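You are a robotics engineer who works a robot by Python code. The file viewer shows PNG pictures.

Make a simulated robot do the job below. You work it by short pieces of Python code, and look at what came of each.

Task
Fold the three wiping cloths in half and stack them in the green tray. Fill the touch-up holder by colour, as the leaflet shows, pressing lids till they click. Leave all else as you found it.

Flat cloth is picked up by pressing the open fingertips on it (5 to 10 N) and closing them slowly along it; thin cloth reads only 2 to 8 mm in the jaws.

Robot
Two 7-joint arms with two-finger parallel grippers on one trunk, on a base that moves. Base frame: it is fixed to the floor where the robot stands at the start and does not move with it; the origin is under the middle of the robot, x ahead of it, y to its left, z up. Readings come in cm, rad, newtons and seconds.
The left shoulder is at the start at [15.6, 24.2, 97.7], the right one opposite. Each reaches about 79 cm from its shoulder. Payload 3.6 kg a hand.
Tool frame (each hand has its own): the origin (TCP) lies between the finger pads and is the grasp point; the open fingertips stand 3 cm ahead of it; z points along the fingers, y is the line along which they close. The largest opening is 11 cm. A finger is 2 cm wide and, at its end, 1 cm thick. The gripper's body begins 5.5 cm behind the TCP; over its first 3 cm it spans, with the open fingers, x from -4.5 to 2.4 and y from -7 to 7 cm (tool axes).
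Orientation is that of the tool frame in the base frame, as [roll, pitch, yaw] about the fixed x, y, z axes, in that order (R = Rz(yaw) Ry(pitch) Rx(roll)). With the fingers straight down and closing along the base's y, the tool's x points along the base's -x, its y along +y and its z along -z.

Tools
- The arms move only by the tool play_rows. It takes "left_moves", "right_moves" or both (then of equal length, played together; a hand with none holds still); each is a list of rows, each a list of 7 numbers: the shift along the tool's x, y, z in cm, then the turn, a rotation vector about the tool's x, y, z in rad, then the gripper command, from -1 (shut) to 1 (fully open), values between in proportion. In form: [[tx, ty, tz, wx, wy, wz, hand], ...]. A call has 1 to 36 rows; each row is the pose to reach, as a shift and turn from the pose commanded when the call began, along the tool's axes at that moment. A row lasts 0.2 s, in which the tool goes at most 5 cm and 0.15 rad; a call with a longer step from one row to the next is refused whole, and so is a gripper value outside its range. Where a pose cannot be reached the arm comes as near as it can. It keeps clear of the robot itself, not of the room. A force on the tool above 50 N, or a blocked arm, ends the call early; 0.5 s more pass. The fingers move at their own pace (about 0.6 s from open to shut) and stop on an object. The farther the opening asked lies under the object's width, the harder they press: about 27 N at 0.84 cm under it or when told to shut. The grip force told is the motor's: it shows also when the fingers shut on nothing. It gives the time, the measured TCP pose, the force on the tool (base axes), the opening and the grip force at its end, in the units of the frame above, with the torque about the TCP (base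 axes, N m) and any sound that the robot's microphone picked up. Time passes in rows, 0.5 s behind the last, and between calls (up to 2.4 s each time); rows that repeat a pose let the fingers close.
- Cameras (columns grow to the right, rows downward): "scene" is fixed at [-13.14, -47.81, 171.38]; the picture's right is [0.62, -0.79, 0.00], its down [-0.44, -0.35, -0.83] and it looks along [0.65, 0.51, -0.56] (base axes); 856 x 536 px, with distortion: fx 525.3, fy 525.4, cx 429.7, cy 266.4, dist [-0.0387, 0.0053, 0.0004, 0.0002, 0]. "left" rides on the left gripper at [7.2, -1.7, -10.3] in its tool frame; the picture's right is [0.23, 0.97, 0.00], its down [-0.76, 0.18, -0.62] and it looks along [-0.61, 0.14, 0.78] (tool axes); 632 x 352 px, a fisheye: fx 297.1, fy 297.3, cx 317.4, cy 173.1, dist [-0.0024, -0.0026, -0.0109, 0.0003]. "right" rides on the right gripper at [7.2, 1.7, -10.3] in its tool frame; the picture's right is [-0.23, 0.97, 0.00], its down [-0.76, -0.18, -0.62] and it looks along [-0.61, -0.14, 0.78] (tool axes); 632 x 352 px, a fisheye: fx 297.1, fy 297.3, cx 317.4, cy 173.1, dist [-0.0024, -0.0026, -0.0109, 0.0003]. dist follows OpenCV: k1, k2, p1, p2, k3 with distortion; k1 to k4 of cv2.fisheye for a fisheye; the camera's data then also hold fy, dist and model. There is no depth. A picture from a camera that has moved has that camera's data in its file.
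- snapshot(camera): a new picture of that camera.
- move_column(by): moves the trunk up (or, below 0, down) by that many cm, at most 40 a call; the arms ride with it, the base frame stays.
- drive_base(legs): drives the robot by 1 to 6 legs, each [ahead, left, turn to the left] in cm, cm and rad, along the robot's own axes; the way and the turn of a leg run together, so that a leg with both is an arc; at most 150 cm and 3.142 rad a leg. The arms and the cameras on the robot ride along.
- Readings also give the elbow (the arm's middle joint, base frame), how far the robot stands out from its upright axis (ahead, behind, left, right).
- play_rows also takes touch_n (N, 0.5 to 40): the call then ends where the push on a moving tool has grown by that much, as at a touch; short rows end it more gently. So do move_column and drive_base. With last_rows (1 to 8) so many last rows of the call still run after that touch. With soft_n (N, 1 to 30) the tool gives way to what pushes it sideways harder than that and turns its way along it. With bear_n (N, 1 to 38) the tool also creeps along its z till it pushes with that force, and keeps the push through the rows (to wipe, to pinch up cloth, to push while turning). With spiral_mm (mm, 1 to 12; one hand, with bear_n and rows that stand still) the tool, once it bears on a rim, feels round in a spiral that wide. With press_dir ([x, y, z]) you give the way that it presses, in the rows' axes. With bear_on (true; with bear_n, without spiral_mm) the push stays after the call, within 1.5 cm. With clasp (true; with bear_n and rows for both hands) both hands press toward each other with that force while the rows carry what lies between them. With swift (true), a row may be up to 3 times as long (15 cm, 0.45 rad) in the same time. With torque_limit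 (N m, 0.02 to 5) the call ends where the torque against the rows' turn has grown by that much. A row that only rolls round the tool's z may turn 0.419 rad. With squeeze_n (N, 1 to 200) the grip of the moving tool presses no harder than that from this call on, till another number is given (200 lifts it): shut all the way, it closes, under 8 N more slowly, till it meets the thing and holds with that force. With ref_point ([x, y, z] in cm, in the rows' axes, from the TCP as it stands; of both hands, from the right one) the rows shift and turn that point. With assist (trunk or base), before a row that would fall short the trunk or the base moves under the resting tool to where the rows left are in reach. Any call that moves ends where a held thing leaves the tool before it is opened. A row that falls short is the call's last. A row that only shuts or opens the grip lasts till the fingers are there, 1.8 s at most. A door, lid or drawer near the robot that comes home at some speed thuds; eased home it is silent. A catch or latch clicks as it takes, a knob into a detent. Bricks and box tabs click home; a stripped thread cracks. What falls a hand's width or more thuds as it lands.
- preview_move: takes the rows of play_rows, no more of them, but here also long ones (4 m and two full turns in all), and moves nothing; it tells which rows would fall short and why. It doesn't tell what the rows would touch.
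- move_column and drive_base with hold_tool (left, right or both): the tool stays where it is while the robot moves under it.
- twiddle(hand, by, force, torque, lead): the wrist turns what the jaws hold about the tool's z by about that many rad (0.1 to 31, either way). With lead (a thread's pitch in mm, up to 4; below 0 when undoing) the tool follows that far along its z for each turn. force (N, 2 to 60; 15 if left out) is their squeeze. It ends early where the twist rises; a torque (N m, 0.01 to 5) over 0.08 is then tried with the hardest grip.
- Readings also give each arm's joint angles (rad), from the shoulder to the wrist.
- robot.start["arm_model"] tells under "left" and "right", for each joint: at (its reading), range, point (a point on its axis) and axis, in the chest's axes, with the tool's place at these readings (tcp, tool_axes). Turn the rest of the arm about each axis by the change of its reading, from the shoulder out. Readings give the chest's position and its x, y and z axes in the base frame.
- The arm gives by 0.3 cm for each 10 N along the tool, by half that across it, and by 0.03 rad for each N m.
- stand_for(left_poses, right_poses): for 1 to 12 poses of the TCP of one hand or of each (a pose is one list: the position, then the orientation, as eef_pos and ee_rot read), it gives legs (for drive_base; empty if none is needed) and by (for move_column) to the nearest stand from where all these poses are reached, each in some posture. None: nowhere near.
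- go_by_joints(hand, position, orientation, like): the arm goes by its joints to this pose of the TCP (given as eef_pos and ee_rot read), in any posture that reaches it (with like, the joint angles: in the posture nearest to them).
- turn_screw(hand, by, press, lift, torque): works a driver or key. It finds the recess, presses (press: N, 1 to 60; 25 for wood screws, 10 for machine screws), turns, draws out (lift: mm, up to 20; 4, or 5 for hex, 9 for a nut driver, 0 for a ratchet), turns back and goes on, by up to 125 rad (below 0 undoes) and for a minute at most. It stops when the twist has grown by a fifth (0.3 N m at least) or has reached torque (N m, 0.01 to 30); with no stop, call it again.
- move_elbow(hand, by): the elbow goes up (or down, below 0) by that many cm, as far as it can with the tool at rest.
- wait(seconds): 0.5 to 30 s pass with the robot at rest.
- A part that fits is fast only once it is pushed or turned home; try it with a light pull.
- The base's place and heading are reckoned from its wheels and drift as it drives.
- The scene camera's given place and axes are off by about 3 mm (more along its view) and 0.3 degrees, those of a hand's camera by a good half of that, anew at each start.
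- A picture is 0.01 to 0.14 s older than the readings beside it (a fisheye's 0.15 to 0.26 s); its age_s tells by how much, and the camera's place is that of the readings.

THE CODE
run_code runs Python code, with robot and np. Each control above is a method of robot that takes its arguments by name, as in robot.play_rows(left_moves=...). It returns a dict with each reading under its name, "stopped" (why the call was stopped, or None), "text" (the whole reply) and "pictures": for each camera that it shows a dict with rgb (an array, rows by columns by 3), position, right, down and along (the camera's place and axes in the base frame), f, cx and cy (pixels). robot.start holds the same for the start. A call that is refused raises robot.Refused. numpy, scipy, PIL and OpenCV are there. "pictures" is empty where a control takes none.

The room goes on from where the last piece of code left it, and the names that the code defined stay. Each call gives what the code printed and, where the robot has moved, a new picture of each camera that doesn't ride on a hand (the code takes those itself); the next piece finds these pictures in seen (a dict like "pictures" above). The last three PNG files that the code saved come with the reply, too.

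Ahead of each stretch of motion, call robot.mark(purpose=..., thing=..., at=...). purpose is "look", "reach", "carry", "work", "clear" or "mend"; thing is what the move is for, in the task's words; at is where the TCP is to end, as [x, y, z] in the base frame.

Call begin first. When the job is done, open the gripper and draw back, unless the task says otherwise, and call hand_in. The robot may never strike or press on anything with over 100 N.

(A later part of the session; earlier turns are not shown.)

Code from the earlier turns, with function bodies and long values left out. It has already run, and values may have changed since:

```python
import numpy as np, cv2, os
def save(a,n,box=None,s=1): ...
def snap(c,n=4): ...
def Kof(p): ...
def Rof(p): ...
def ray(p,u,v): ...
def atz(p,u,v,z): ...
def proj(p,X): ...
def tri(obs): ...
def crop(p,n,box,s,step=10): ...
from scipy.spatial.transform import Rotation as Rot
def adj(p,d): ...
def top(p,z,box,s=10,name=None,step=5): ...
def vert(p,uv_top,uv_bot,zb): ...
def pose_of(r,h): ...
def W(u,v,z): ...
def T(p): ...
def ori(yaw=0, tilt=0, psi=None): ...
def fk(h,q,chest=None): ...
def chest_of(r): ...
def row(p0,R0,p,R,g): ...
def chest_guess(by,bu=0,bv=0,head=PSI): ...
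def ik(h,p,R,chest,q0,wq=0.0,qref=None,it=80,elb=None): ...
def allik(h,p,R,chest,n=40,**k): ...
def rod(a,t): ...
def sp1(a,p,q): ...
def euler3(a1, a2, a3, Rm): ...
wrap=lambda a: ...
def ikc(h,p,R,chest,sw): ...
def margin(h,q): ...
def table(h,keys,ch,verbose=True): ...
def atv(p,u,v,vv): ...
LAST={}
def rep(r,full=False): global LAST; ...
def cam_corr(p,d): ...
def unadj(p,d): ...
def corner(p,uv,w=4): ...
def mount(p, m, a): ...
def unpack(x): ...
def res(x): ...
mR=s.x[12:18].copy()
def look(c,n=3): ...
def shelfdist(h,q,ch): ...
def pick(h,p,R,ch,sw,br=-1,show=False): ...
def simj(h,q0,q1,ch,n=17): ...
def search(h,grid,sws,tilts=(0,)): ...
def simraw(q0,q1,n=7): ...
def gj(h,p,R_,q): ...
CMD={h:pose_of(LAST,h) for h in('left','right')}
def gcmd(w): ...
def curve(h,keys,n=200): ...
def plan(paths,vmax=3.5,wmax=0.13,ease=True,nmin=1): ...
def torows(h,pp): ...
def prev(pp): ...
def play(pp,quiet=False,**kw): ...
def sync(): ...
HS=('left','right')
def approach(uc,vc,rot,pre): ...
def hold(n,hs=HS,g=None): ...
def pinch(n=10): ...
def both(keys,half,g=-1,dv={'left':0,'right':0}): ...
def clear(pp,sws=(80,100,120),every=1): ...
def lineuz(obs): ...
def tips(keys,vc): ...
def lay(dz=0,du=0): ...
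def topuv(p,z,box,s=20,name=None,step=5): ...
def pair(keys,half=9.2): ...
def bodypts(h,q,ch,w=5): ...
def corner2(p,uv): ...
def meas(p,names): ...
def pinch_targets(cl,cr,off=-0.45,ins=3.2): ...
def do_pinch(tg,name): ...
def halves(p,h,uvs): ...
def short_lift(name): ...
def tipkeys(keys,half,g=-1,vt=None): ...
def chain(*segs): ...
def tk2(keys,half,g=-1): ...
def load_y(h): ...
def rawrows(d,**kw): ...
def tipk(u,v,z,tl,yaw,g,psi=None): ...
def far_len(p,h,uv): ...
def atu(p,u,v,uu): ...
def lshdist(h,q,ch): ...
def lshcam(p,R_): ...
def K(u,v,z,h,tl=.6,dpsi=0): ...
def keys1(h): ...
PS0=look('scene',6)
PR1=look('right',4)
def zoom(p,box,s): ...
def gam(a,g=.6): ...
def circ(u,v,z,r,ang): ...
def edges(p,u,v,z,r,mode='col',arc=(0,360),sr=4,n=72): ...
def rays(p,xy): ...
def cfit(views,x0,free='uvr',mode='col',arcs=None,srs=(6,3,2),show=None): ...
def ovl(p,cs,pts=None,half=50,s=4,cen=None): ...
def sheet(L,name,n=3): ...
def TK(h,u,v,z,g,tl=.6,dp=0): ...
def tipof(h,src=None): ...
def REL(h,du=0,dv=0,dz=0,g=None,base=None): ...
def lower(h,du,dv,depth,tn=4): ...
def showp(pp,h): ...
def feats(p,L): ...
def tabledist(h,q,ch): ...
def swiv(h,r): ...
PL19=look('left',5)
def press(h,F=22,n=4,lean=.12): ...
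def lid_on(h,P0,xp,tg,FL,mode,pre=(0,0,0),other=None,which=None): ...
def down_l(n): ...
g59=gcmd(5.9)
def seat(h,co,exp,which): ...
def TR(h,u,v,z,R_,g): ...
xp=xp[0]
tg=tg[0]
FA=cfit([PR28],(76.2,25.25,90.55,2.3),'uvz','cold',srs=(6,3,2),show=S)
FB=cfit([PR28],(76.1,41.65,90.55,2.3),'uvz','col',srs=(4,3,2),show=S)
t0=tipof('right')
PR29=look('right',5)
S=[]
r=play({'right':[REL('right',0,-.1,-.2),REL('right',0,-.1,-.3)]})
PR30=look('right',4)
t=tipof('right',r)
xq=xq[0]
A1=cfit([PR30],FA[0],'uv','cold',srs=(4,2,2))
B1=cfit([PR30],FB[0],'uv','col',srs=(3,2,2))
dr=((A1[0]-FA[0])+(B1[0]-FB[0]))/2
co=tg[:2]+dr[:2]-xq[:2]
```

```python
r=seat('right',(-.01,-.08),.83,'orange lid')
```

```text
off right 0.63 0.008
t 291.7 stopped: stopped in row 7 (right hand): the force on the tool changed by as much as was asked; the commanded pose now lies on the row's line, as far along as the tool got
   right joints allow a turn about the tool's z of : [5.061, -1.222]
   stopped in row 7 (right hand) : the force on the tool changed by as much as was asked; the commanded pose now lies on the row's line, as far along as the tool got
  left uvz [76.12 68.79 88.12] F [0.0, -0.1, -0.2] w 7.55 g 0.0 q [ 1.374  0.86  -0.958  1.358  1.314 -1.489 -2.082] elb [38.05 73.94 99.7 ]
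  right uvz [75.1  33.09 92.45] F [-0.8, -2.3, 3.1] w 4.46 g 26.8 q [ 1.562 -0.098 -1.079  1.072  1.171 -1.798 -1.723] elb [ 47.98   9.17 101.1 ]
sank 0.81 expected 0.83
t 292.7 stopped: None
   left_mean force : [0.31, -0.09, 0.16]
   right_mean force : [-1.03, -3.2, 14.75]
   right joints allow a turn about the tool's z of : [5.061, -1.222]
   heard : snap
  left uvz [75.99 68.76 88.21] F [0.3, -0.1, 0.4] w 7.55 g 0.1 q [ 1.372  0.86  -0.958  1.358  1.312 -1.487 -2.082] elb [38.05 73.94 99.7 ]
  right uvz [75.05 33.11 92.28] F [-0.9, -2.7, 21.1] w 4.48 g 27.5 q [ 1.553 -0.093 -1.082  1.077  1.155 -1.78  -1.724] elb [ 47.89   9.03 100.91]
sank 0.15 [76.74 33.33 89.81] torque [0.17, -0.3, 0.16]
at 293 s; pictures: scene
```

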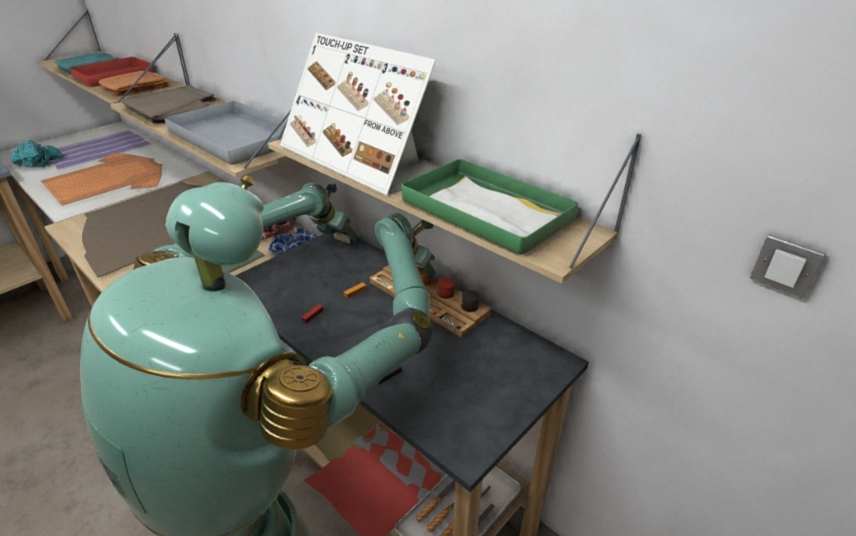

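```python
ch=chest_of(LAST);print([swiv(h,LAST) for h in HS])
def tab(h,nm,u,v,z,dp,tls=(-.3,-.15,0,.15,.3),sws=(55,70,85)):
    for tl in tls:
        p,R_,_=TK(h,u,v,z,0,tl,dp);o=[]
        for sw in sws:
            q=pick(h,p,R_,ch,sw)
            o.append('      --       ' if q is None else f"m{margin(h,q):5.2f} s{shelfdist(h,q,ch):4.1f} t{tabledist(h,q,ch):4.1f} q7{q[6]:5.2f} q6{q[5]:5.2f}")
        print(f'{h:6s}{nm:8s}{tl:5.2f}',' | '.join(o))
tab('right','blk',47.1,16.9,85,0);tab('right','slot_k',71,17,87,-np.pi/2)
tab('left','red',48.3,46,85,0);tab('left','org',62,45.4,85,0);tab('left','slot_o',70.7,32.7,87,np.pi/2);tab('left','slot_r',70.9,24.5,87,np.pi/2)
PS1=look('scene',6)
save(topuv(PS1,85.6,(38,82,5,55),20,step=5),'a.png')
save(np.hstack([topuv(PL19,85.7,(42,70,36,54),30,step=2),topuv(PR1,85.7,(42,70,36,54),30,step=2)]),'b.png')
```

```text
[68, 56]
right blk     -0.30       --        | m 0.28 s 7.6 t14.8 q7-0.77 q6-2.43 | m 0.39 s 7.6 t20.7 q7-1.04 q6-2.06
right blk     -0.15       --        | m 0.42 s 9.0 t14.8 q7-0.73 q6-2.40 | m 0.43 s 9.0 t21.0 q7-0.97 q6-2.02
right blk      0.00       --        | m 0.31 s11.2 t14.6 q7-0.66 q6-2.40 | m 0.31 s11.2 t21.0 q7-0.88 q6-2.01
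right blk      0.15       --        | m 0.19 s14.1 t14.1 q7-0.57 q6-2.44 | m 0.19 s14.1 t20.8 q7-0.76 q6-2.04
right blk      0.30       --        | m 0.09 s16.2 t13.4 q7-0.46 q6-2.51 | m 0.09 s14.4 t20.3 q7-0.62 q6-2.11
right slot_k  -0.30 m 0.72 s 3.3 t16.0 q7-0.15 q6-2.12 | m 0.74 s 3.3 t19.1 q7-0.24 q6-1.91 | m 0.62 s 3.3 t22.6 q7-0.34 q6-1.71
right slot_k  -0.15 m 0.60 s 3.0 t16.6 q7-0.04 q6-2.27 | m 0.71 s 3.0 t19.7 q7-0.13 q6-2.05 | m 0.66 s 3.0 t23.0 q7-0.22 q6-1.85
right slot_k   0.00 m 0.44 s 2.8 t17.2 q7 0.07 q6-2.42 | m 0.63 s 2.8 t20.1 q7-0.02 q6-2.20 | m 0.66 s 2.8 t23.2 q7-0.12 q6-2.00
right slot_k   0.15 m 0.29 s 3.0 t17.7 q7 0.16 q6-2.57 | m 0.51 s 3.0 t20.3 q7 0.07 q6-2.35 | m 0.56 s 3.0 t23.2 q7-0.02 q6-2.15
right slot_k   0.30 m 0.15 s 3.3 t18.1 q7 0.25 q6-2.72 | m 0.36 s 3.3 t20.4 q7 0.15 q6-2.50 | m 0.46 s 3.3 t22.9 q7 0.05 q6-2.30
left  red     -0.30       --        | m 0.20 s 7.1 t14.7 q7-0.87 q6-2.55 | m 0.36 s 7.1 t20.7 q7-1.18 q6-2.14
left  red     -0.15       --        | m 0.37 s 8.2 t14.7 q7-0.89 q6-2.46 | m 0.40 s 8.2 t21.0 q7-1.15 q6-2.06
left  red      0.00       --        | m 0.27 s10.3 t14.5 q7-0.89 q6-2.41 | m 0.27 s10.3 t21.0 q7-1.11 q6-2.01
left  red      0.15       --        | m 0.15 s13.1 t14.0 q7-0.86 q6-2.37 | m 0.15 s13.1 t20.8 q7-1.04 q6-1.99
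left  red      0.30 m-0.08 s15.6 t 7.2 q7-0.48 q6-2.95 | m 0.03 s15.6 t13.3 q7-0.83 q6-2.36 | m 0.03 s15.6 t20.2 q7-0.95 q6-1.99
left  org     -0.30       --        | m 0.28 s 4.8 t17.4 q7-1.27 q6-2.58 | m 0.35 s 4.8 t21.4 q7-1.50 q6-2.27
left  org     -0.15 m-0.02 s 5.1 t12.8 q7-0.98 q6-2.88 | m 0.44 s 5.1 t17.0 q7-1.32 q6-2.42 | m 0.53 s 5.1 t21.6 q7-1.51 q6-2.11
left  org      0.00 m 0.18 s 4.8 t11.8 q7-1.11 q6-2.68 | m 0.57 s 4.8 t16.4 q7-1.34 q6-2.29 | m 0.71 s 4.8 t21.5 q7-1.49 q6-1.99
left  org      0.15 m 0.32 s 5.2 t10.7 q7-1.19 q6-2.55 | m 0.67 s 5.2 t15.7 q7-1.34 q6-2.19 | m 0.71 s 5.2 t21.2 q7-1.44 q6-1.89
left  org      0.30 m 0.43 s 6.8 t 9.5 q7-1.25 q6-2.43 | m 0.57 s 6.8 t14.8 q7-1.33 q6-2.11 | m 0.57 s 6.8 t20.7 q7-1.38 q6-1.82
left  slot_o  -0.30 m 0.58 s 3.6 t16.6 q7-0.13 q6-2.07 | m 0.64 s 3.6 t19.5 q7-0.20 q6-1.87 | m 0.64 s 3.6 t22.7 q7-0.29 q6-1.69
left  slot_o  -0.15 m 0.50 s 3.1 t17.5 q7-0.04 q6-2.21 | m 0.55 s 3.1 t20.2 q7-0.11 q6-2.02 | m 0.58 s 3.1 t23.2 q7-0.19 q6-1.84
left  slot_o   0.00 m 0.41 s 2.8 t18.4 q7 0.04 q6-2.35 | m 0.46 s 2.8 t20.8 q7-0.03 q6-2.17 | m 0.48 s 2.8 t23.4 q7-0.10 q6-1.99
left  slot_o   0.15 m 0.31 s 3.1 t19.3 q7 0.08 q6-2.46 | m 0.35 s 3.1 t21.2 q7 0.02 q6-2.30 | m 0.37 s 3.1 t23.4 q7-0.04 q6-2.14
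left  slot_o   0.30 m 0.19 s 3.6 t20.4 q7 0.06 q6-2.51 | m 0.22 s 3.6 t21.8 q7 0.02 q6-2.39 | m 0.23 s 3.6 t23.3 q7-0.03 q6-2.26
left  slot_r  -0.30 m 0.35 s 3.4 t18.5 q7-0.17 q6-1.96 | m 0.40 s 3.4 t20.6 q7-0.22 q6-1.82 | m 0.42 s 3.4 t23.0 q7-0.29 q6-1.67
left  slot_r  -0.15 m 0.24 s 3.1 t20.1 q7-0.14 q6-2.07 | m 0.28 s 3.1 t21.8 q7-0.18 q6-1.95 | m 0.29 s 3.1 t23.6 q7-0.23 q6-1.82
left  slot_r   0.00 m 0.07 s 2.8 t22.7 q7-0.22 q6-2.10 | m 0.10 s 2.8 t23.4 q7-0.23 q6-2.03 | m 0.11 s 2.8 t24.0 q7-0.26 q6-1.96
left  slot_r   0.15       --        |       --        |       --       
left  slot_r   0.30       --        |       --        |       --
at 293 s; pictures: a.png, b.png
```

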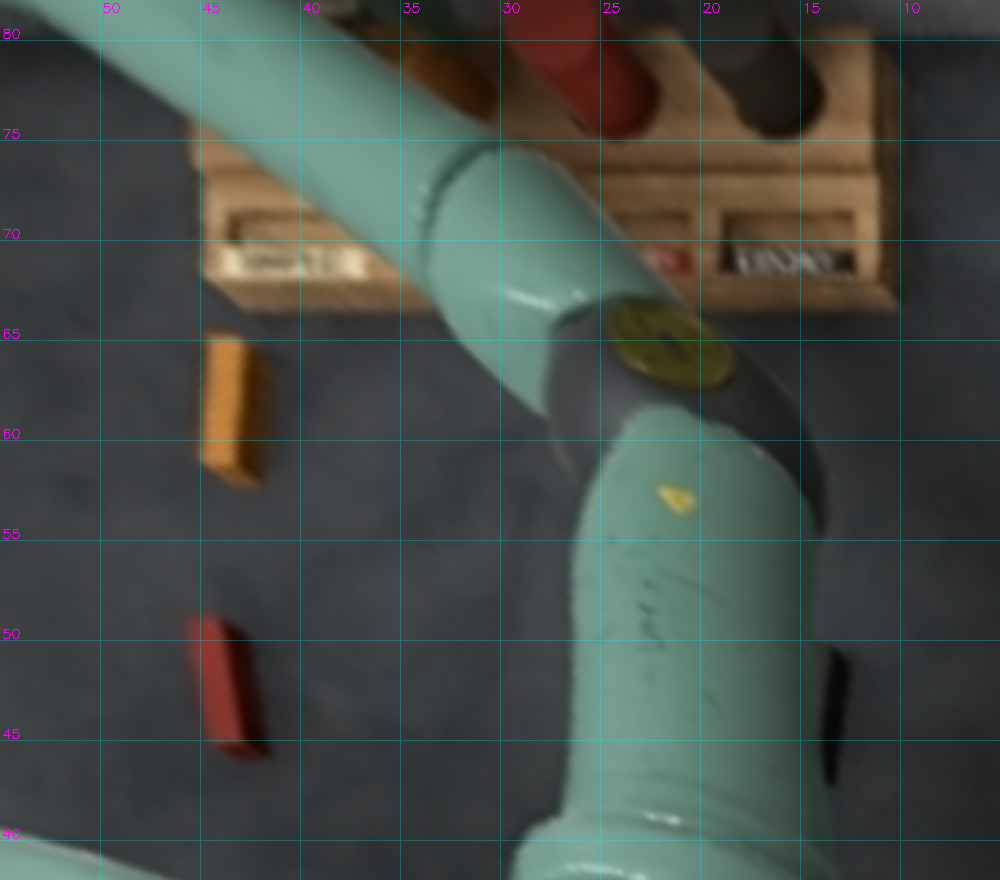

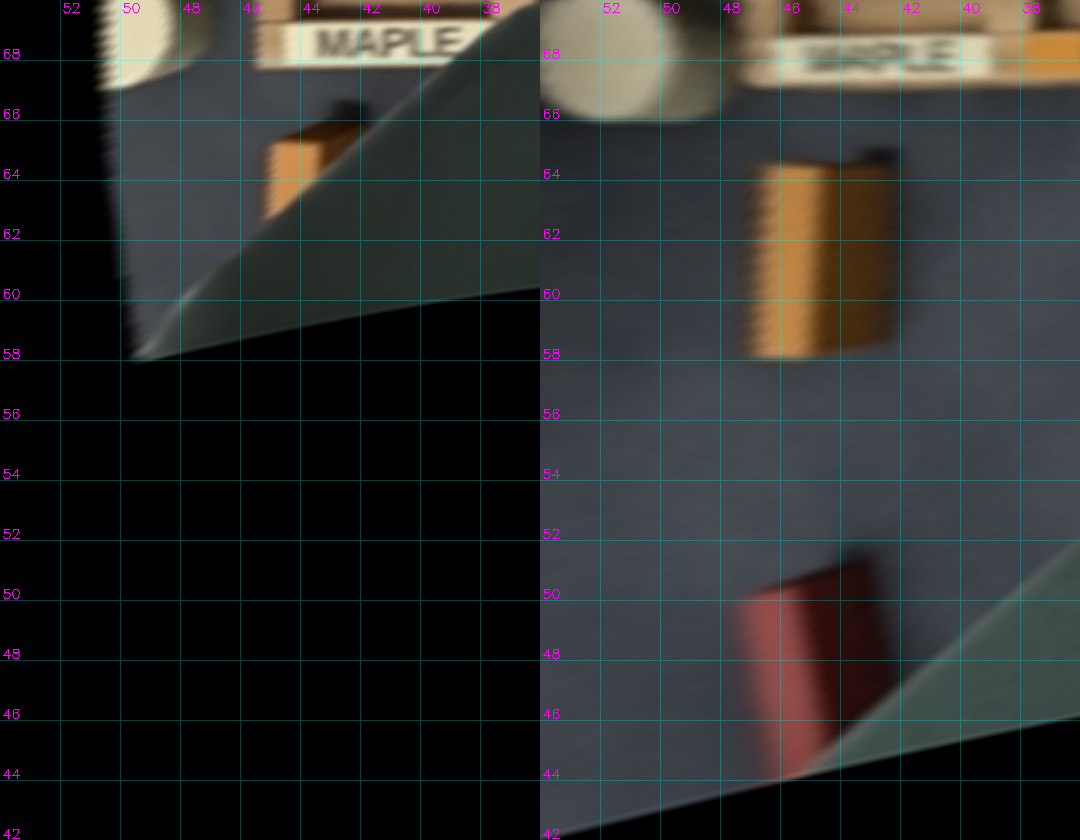

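```python
A=topuv(PS0,85.6,(40,54,10,21),40,step=1);save(A,'a.png')
sync()
robot.mark(purpose='reach',thing='cream stick',at=[float(x) for x in CMD['left'][0]])
gs=gcmd(5.3)
r=play({'left':[REL('left',g=gs)]*3,'right':[REL('right',g=g59)]*3})
assert r['left_width']>5.9
sync();tl=tipof('left');tr=tipof('right');RS=CMD['left'][1];g3=gcmd(3.2)
def rz(a): return Rot.from_euler('z',a)
robot.mark(purpose='clear',thing='orange lid',at=[float(x) for x in TK('right',71.5,31.5,92,g59)[0]])
pp=plan({'right':[TK('right',tr[0]-1.1,tr[1],92.2,g59,dp=.12),TK('right',71.5,31.8,92.5,g59,dp=.1),TK('right',62,25.5,92.4,gcmd(4.6),.44,.03),TK('right',52,18.8,91.6,g3,.14,-.03),TK('right',47.3,16.9,89.6,g3,0,-.06)],
        'left':[TR('left',tl[0],tl[1],86.8,RS,gs),TR('left',77,67.5,88,RS,gs),TR('left',72.5,56.5,88.3,rz(-.11)*RS,gs),TR('left',69.4,45,88.2,rz(-.21)*RS,gs),TR('left',68.7,41.2,88,rz(-.224)*RS,gs)]},vmax=3.2,wmax=.12)
print(len(pp['left']),prev(pp));clear(pp,(60,80));showp(pp,'left');showp(pp,'right')
```

```text
t 295.0 stopped: None
   left_mean force : [0.39, -0.28, -0.03]
   right_mean force : [-1.27, -2.53, 1.14]
   left joints allow a turn about the tool's z of : [0.873, -6.283]
   right joints allow a turn about the tool's z of : [5.061, -1.222]
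  left uvz [76.2  68.83 88.2 ] F [0.5, -0.4, 0.0] w 6.29 g 27.1 q [ 1.375  0.86  -0.958  1.356  1.316 -1.491 -2.082] elb [38.05 73.94 99.7 ]
  right uvz [75.23 33.2  92.35] F [-0.9, -2.5, 0.9] w 5.87 g 0.0 q [ 1.559 -0.094 -1.08   1.073  1.159 -1.782 -1.724] elb [ 47.98   9.16 101.02]
13 every row is in reach
right [2.3, 1.2, 1.2, 1.4, 2.0, 2.8, 3.7, 4.3, 5.0, 5.8, 6.8, 8.1, 8.7]
left [2.6, 2.9, 3.6, 4.8, 5.4, 5.4, 5.3, 5.4, 5.6, 5.8, 6.0, 6.3, 6.4]
left [[77.8, 69.2, 86.3], [77.6, 68.7, 87.5], [76.9, 67.3, 88.0], [75.8, 64.8, 88.2], [74.6, 61.9, 88.2], [73.4, 59.0, 88.3], [72.4, 56.1, 88.3], [71.5, 53.1, 88.3], [70.6, 50.1, 88.3], [69.9, 47.1, 88.2], [69.2, 44.3, 88.2], [68.8, 42.0, 88.1], [68.7, 41.2, 88.0]]
right [[76.5, 33.5, 91.3], [74.0, 32.9, 92.4], [71.1, 31.6, 92.5], [68.4, 30.1, 92.5], [66.1, 28.5, 92.5], [64.0, 26.9, 92.4], [61.7, 25.3, 92.4], [59.2, 23.5, 92.3], [56.7, 21.7, 92.1], [54.1, 20.0, 91.8], [51.2, 18.4, 91.4], [48.4, 17.3, 90.2], [47.3, 16.9, 89.6]]
at 295 s; pictures: scene, a.png
```

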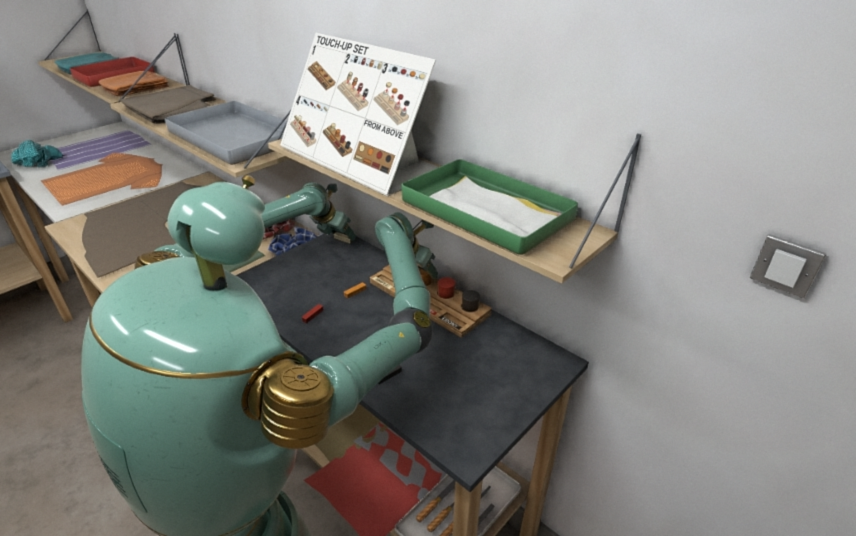

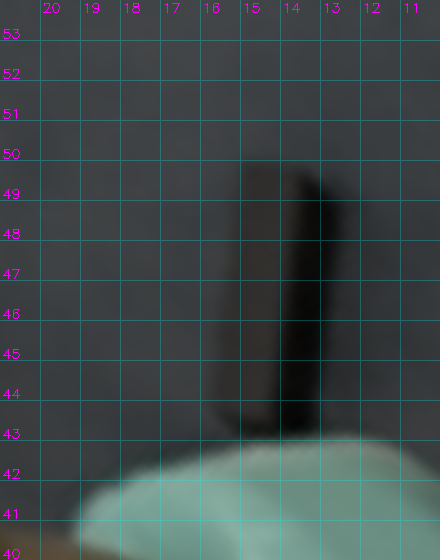

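```python
pp=plan({'right':[TK('right',tr[0]-1.1,tr[1],92.1,g59,dp=.12),TK('right',71.5,31.8,92.4,g59,dp=.1),TK('right',62,25.3,92.3,gcmd(4.6),.44,.02),TK('right',52,18.3,91.4,g3,.14,-.07),TK('right',46.9,16.2,89.3,g3,0,-.12)],
        'left':[TR('left',tl[0],tl[1],86.8,RS,gs),TR('left',77,67.5,88,RS,gs),TR('left',72.5,56.5,88.3,rz(-.11)*RS,gs),TR('left',69.4,45,88.2,rz(-.21)*RS,gs),TR('left',68.7,41.2,88,rz(-.224)*RS,gs)]},vmax=3.2,wmax=.12)
print(prev(pp))
pp={h:pp[h]+[pp[h][-1]] for h in HS}
robot.mark(purpose='carry',thing='cream stick',at=[float(x) for x in TR('left',71.2,41,86.7,rz(-.224)*RS,gs)[0]])
r=play(pp);print([swiv(h,r) for h in HS],tipof('left',r),tipof('right',r))
PL31=look('left',5);PR31=look('right',5)
save(np.vstack([PL31['rgb'],PR31['rgb']]),'h.png',None,1.8)
save(np.vstack([topuv(PL31,86.0,(66,73,35,47),80,step=1),topuv(PL31,88.05,(66,73,35,47),80,step=1)]),'a.png')
save(gam(topuv(PR31,86.0,(42,52,11,21),70,step=1),.6),'b.png')
```

```text
every row is in reach
  off right 0.61 0.011
t 298.1 stopped: None
   left joints allow a turn about the tool's z of : [1.571, -5.236]
   right joints allow a turn about the tool's z of : [4.712, -2.793]
  left uvz [66.93 41.1  90.45] F [0.4, -0.2, -0.2] w 6.29 g 27.1 q [ 1.454  0.557 -1.161  1.883  1.412 -1.979 -1.358] elb [43.85 66.12 98.8 ]
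  right uvz [46.82 16.18 91.7 ] F [-0.3, -0.1, -0.1] w 3.15 g 0.1 q [ 1.637  0.6   -1.265  2.224  2.416 -2.302 -0.569] elb [ 45.01 -11.78 103.6 ]
[68, 76] [68.62 41.11 87.98] [46.79 16.17 88.7 ]
at 298 s; pictures: scene, h.png, a.png, b.png
```

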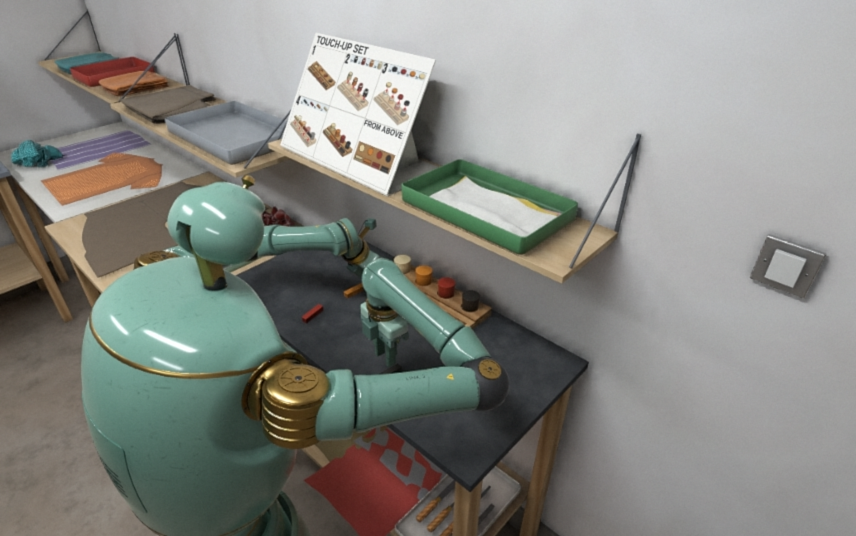

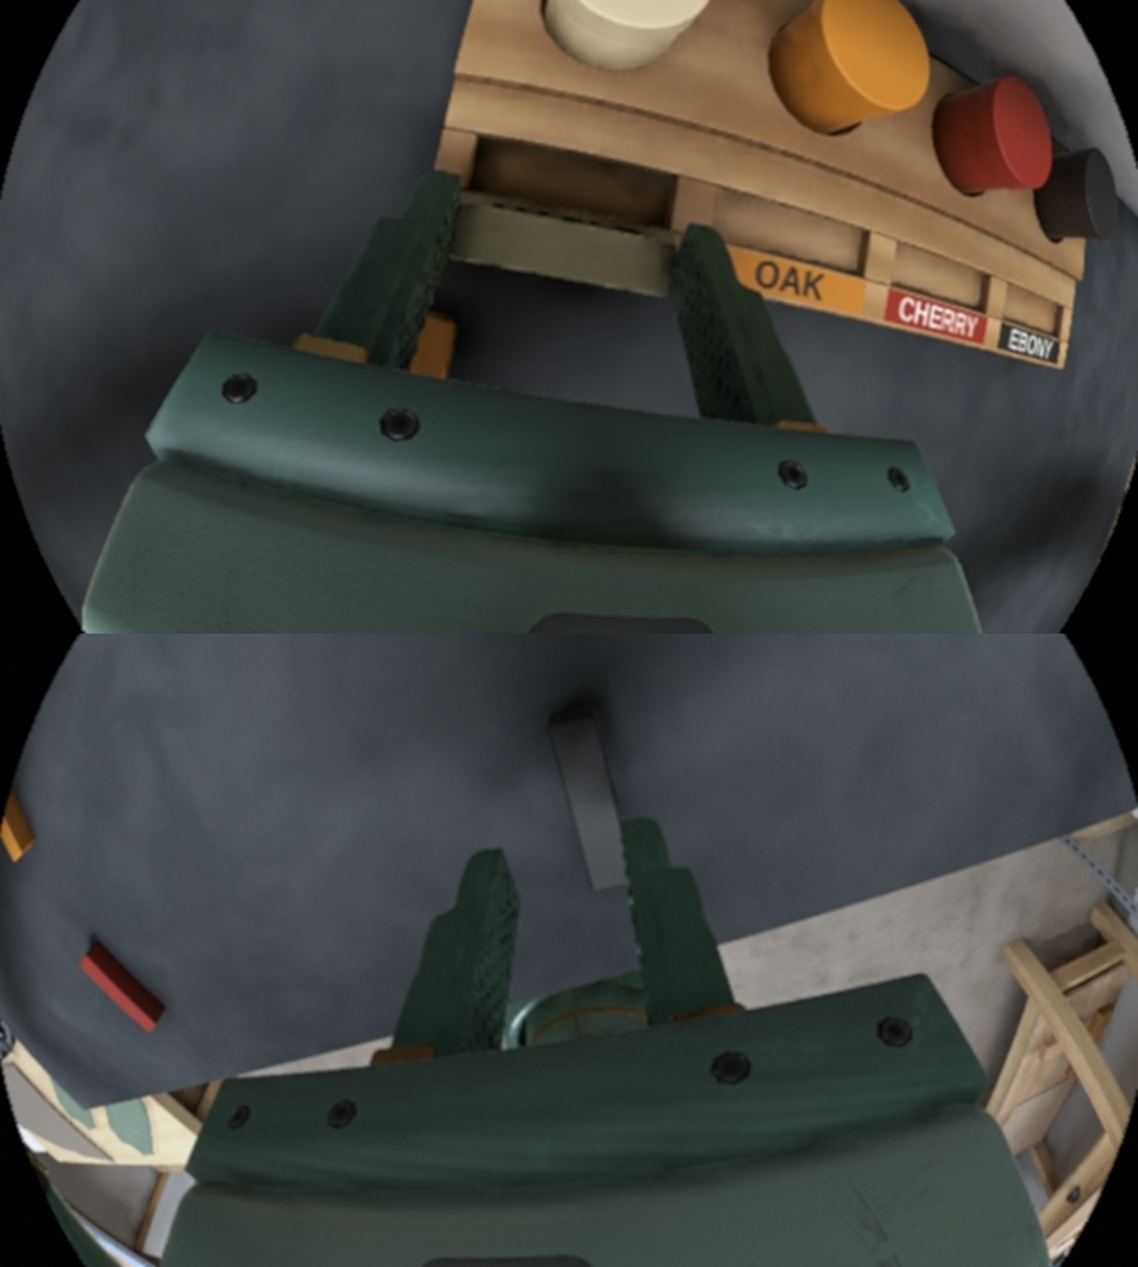

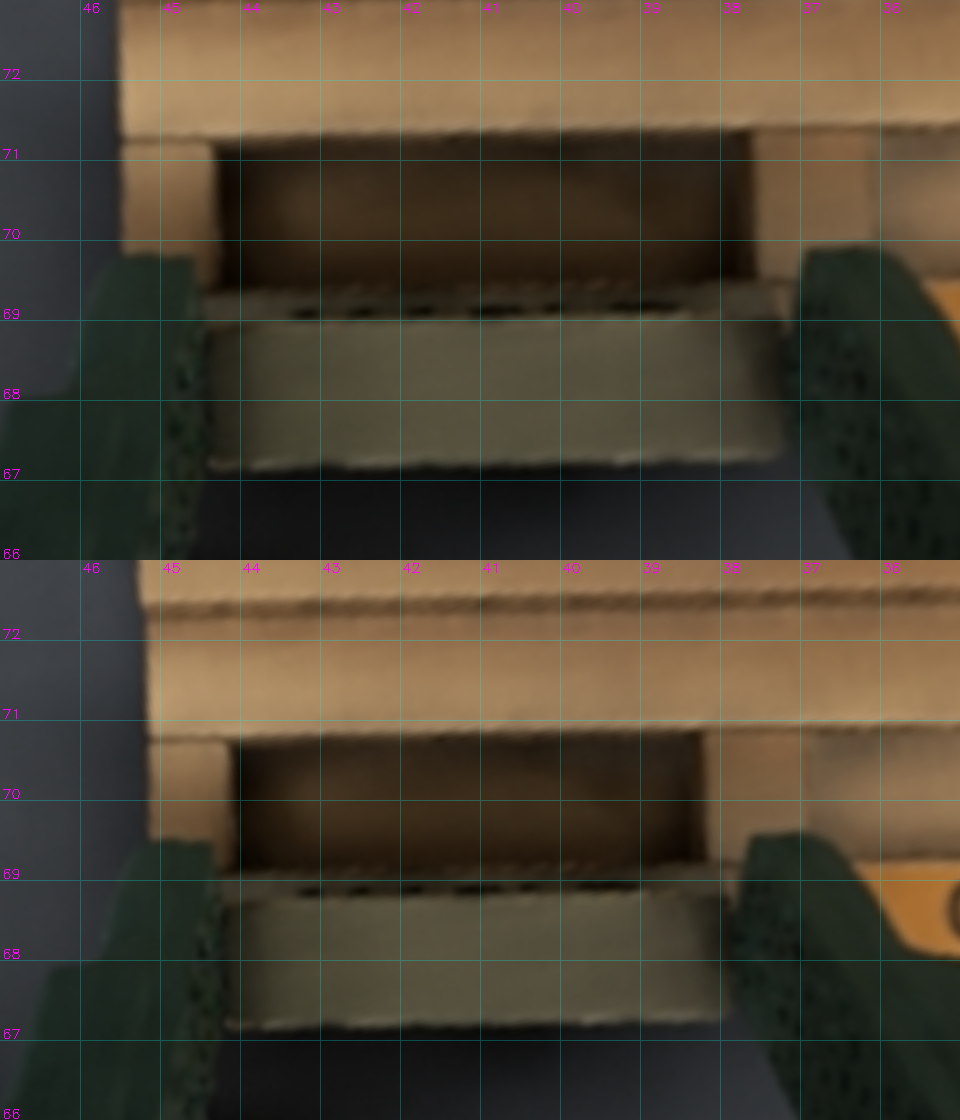

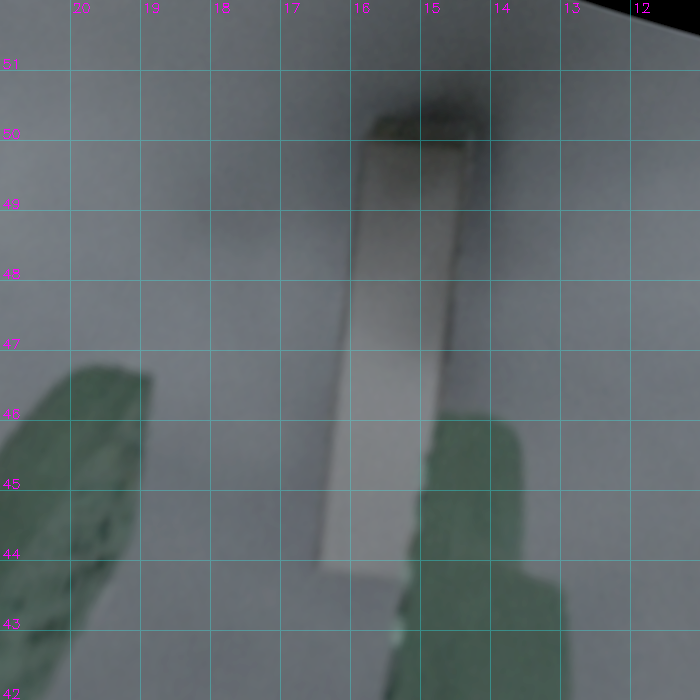

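```python
sync()
pp=plan({'left':[REL('left',1.7,-.08,-.03),REL('left',2.38,-.1,-.25)],'right':[TK('right',46.75,15.6,87.3,g3,0,-.107),TK('right',46.7,15.35,86,g3,0,-.107)]},vmax=1.2)
r=play(pp)
r=lower('left',0,0,1.0,3)
PL32=look('left',5);PR32=look('right',5);print(tipof('right',r),T(PR32['position']),T(PR31['position']))
save(np.vstack([PL32['rgb'],PR32['rgb']]),'h.png',None,1.8)
save(topuv(PL32,86.0,(66,73,35,47),80,step=1),'a.png')
save(np.hstack([gam(topuv(PR31,85.45,(42,52,12,19),80,step=1),.6),gam(topuv(PR32,85.45,(42,52,12,19),80,step=1),.6)]),'b.png')
```

```text
t 299.4 stopped: None
   left joints allow a turn about the tool's z of : [1.571, -5.411]
   right joints allow a turn about the tool's z of : [4.538, -2.793]
  left uvz [69.38 41.08 90.17] F [0.0, -0.3, -0.1] w 6.29 g 26.8 q [ 1.456  0.52  -1.148  1.775  1.37  -1.918 -1.452] elb [44.35 65.15 98.69]
  right uvz [46.7  15.28 88.97] F [-0.4, 0.1, 0.1] w 3.15 g 0.1 q [ 1.541  0.635 -1.262  2.255  2.313 -2.297 -0.614] elb [ 43.96 -12.69 101.19]
  off left 0.59 0.0
t 300.7 stopped: stopped in row 4 (left hand): the force on the tool changed by as much as was asked; the commanded pose now lies on the row's line, as far along as the tool got
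   left joints allow a turn about the tool's z of : [1.571, -5.411]
   stopped in row 4 (left hand) : the force on the tool changed by as much as was asked; the commanded pose now lies on the row's line, as far along as the tool got
  left uvz [69.33 41.05 89.36] F [0.3, 0.1, 0.0] w 6.29 g 27.2 q [ 1.442  0.522 -1.154  1.773  1.347 -1.901 -1.457] elb [44.14 65.12 98.3 ]
  right uvz [46.74 15.35 88.93] F [-0.6, 0.1, 0.0] w 3.15 g 0.1 q [ 1.541  0.632 -1.262  2.251  2.311 -2.297 -0.614] elb [ 43.96 -12.69 101.19]
sank 0.81 [71.02 41.07 86.88]
[46.74 15.34 85.93] [53.87 12.95 99.33] [ 54.04  13.68 101.99]
at 301 s; pictures: scene, h.png, a.png, b.png
```

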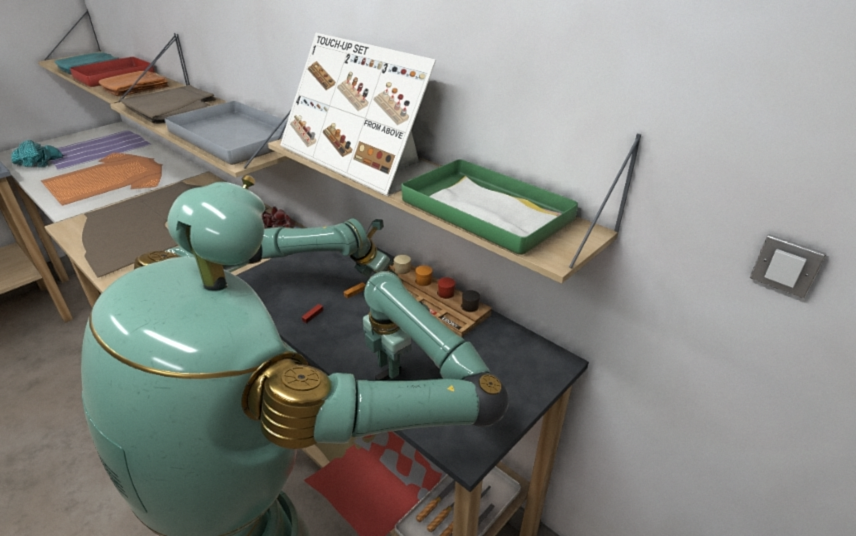

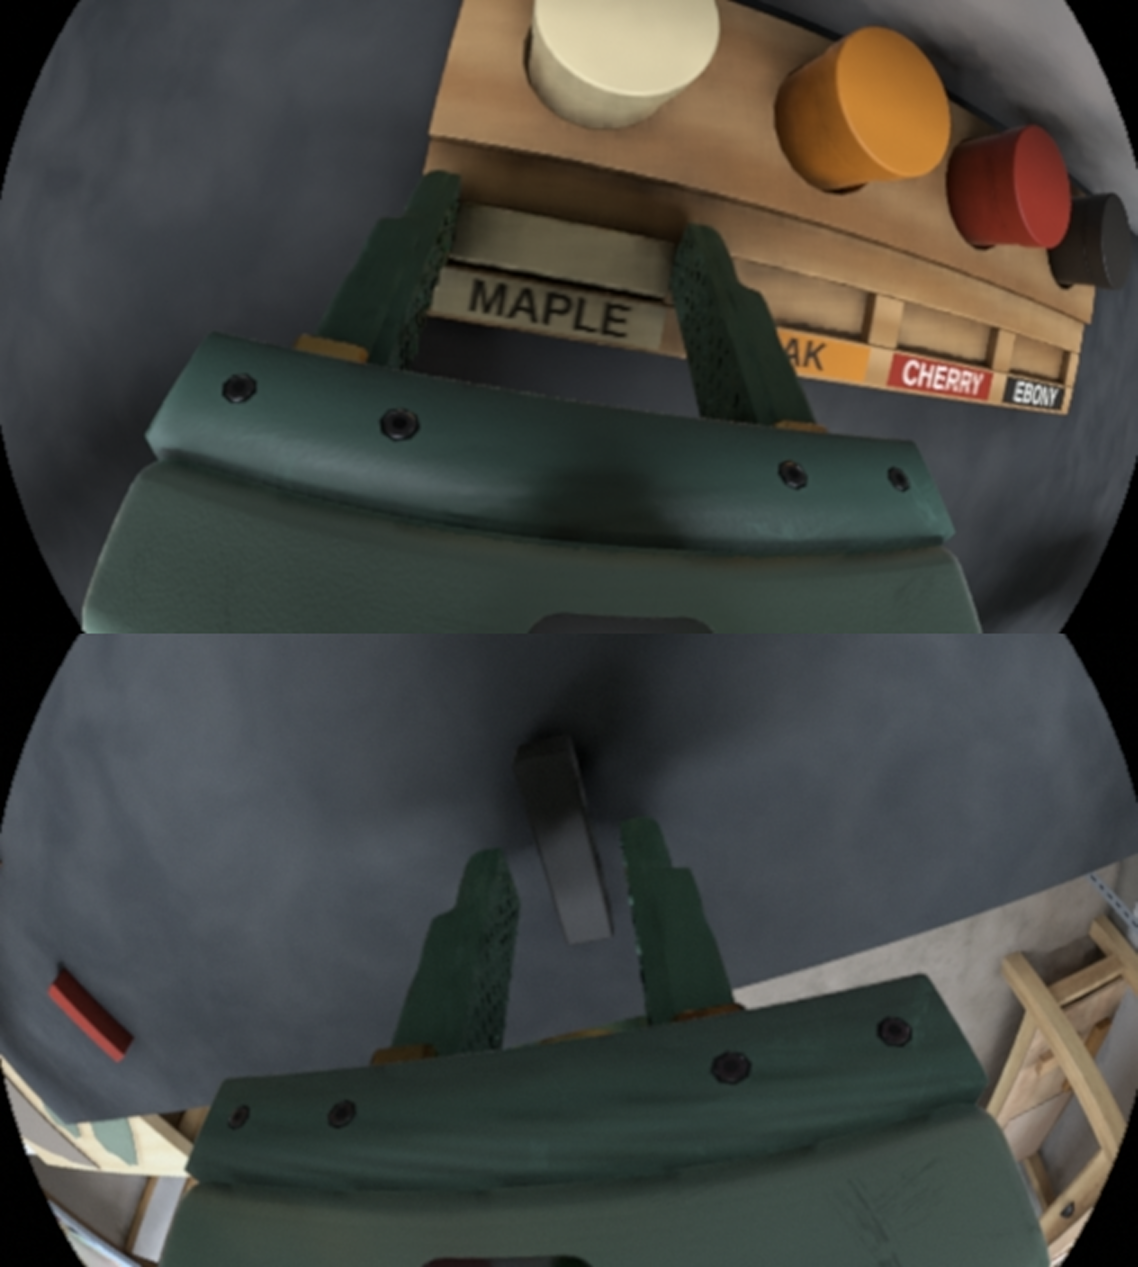

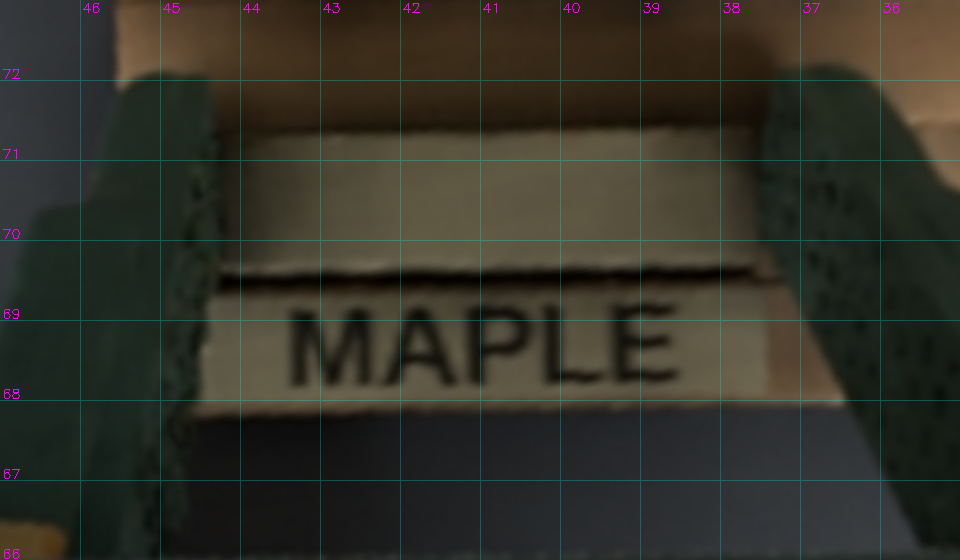

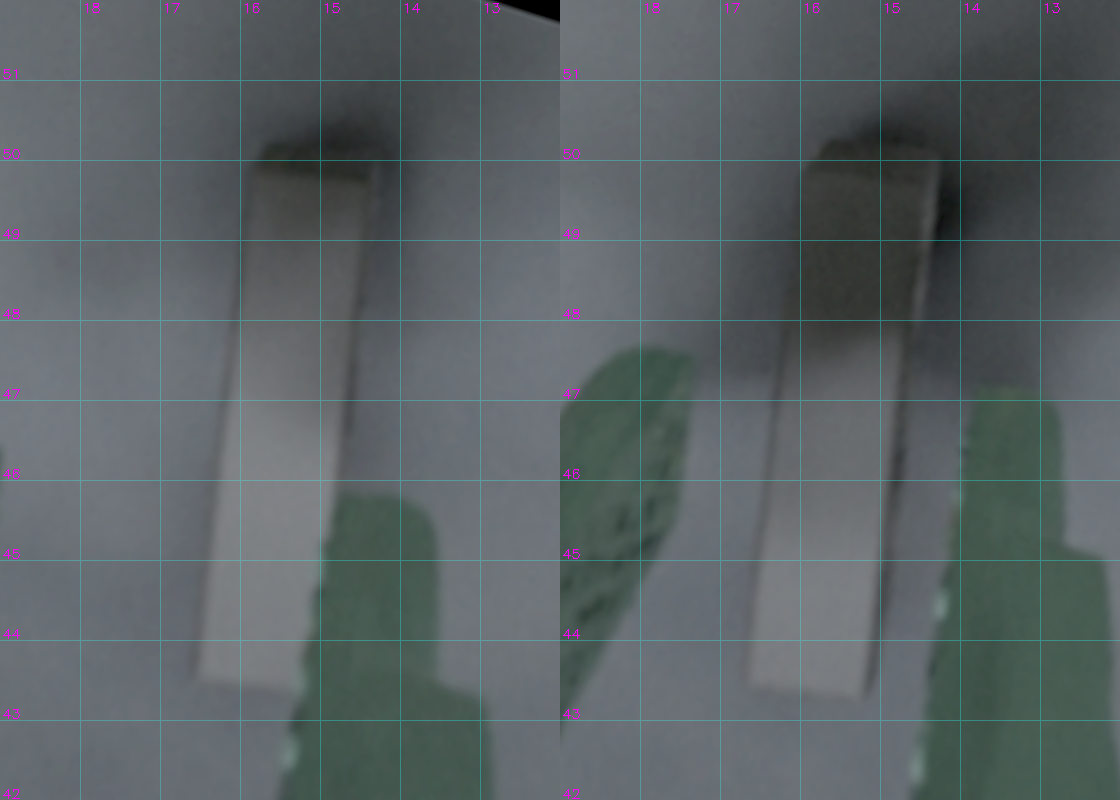

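```python
sync();g72=gcmd(7.2);gz=gcmd(0.6)
robot.mark(purpose='reach',thing='black stick',at=[float(x) for x in REL('right',.1,.03,-1.23)[0]])
r=play({'right':[REL('right',.06,.03,-.7),REL('right',.1,.03,-1.23),REL('right',.1,.03,-1.23)]+[REL('right',.1,.03,-1.23,gz)]*2,'left':[REL('left')]*2+[REL('left',g=g72)]*3})
print(tipof('right',r))
assert 1.1<r['right_width']<1.8
sync();tl=tipof('left');tr=tipof('right');RB=CMD['right'][1];AB=-np.pi/2+.107+.018
pp=plan({'left':[TK('left',tl[0]-.7,tl[1],88.1,g72,.58,.018),TK('left',68,42,88.6,gcmd(6),.45,0),TK('left',64.3,44.3,88.3,gcmd(4),.18,-.03),TK('left',62.3,45.1,87.3,g3,0,-.05)],
        'right':[TR('right',tr[0],tr[1],86.2,RB,gz),TR('right',50,15.7,88,rz(AB*.2)*RB,gz),TR('right',61,16.5,88.4,rz(AB*.75)*RB,gz),TR('right',68.2,17,88.3,rz(AB)*RB,gz)]},vmax=3.0,wmax=.14)
pp={h:pp[h]+[pp[h][-1]] for h in HS}
print(len(pp['left']),prev(pp));clear(pp,(65,80));showp(pp,'left');showp(pp,'right')
robot.mark(purpose='carry',thing='black stick',at=[float(x) for x in TR('right',70.7,17,86.4,rz(AB)*RB,gz)[0]])
r=play(pp);print([swiv(h,r) for h in HS],tipof('left',r),tipof('right',r))
PL33=look('left',5);PR33=look('right',5)
save(np.vstack([PL33['rgb'],PR33['rgb']]),'h.png',None,1.8)
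save(topuv(PL33,85.7,(57,67,41,49),70,step=1),'a.png')
save(np.vstack([gam(topuv(PR33,86.3,(65,74,11,30),55,step=1),.7),gam(topuv(PR33,tipof('right',r)[2]+1,(65,74,11,30),55,step=1),.7)]),'b.png')
```

```text
t 302.4 stopped: None
   left_mean force : [0.33, -0.07, 0.24]
   right_mean force : [-0.45, 0.29, 0.1]
   left joints allow a turn about the tool's z of : [1.571, -5.411]
   right joints allow a turn about the tool's z of : [4.538, -2.793]
  left uvz [69.31 41.06 89.31] F [0.3, -0.2, 0.4] w 7.18 g 0.1 q [ 1.44   0.522 -1.155  1.773  1.347 -1.899 -1.457] elb [44.14 65.12 98.3 ]
  right uvz [46.84 15.36 87.74] F [-0.5, 0.4, 0.1] w 1.5 g 21.3 q [ 1.501  0.632 -1.264  2.246  2.265 -2.293 -0.634] elb [ 43.78 -12.6  100.18]
[46.84 15.35 84.74]
14 every row is in reach
left [5.6, 4.5, 3.8, 3.3, 3.0, 2.7, 2.4, 2.1, 1.9, 1.8, 2.0, 2.3, 2.5, 2.5]
right [10.8, 9.4, 7.6, 6.2, 4.9, 3.7, 2.7, 1.8, 1.4, 1.4, 1.4, 1.5, 1.5, 1.5]
left [[70.4, 41.1, 88.0], [69.2, 41.4, 88.5], [68.3, 41.9, 88.6], [67.5, 42.3, 88.6], [66.9, 42.7, 88.5], [66.3, 43.0, 88.5], [65.7, 43.4, 88.4], [65.2, 43.8, 88.4], [64.6, 44.1, 88.3], [64.0, 44.4, 88.2], [63.3, 44.7, 87.9], [62.6, 45.0, 87.5], [62.3, 45.1, 87.3], [62.3, 45.1, 87.3]]
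right [[46.8, 15.3, 86.1], [47.7, 15.4, 87.3], [49.5, 15.7, 87.9], [51.1, 15.8, 88.1], [52.6, 15.9, 88.2], [54.3, 16.0, 88.3], [56.0, 16.2, 88.3], [57.9, 16.3, 88.4], [59.8, 16.4, 88.4], [62.0, 16.6, 88.4], [64.4, 16.7, 88.4], [67.1, 16.9, 88.3], [68.2, 17.0, 88.3], [68.2, 17.0, 88.3]]
t 305.6 stopped: None
   left joints allow a turn about the tool's z of : [1.92, -5.061]
   right joints allow a turn about the tool's z of : [3.491, -3.491]
  left uvz [62.34 45.14 90.31] F [0.5, 0.0, 0.2] w 3.17 g 0.0 q [ 1.634  0.602 -1.255  1.648  2.211 -2.229 -1.4  ] elb [ 44.38  67.28 103.61]
  right uvz [68.23 17.01 91.27] F [-0.3, 0.1, -0.5] w 1.5 g 21.8 q [ 1.778  0.333 -1.407  1.246  2.196 -2.094  0.038] elb [ 48.45  -3.87 107.  ]
[76, 82] [62.37 45.14 87.31] [68.22 17.02 88.27]
at 306 s; pictures: scene, h.png, a.png, b.png
```

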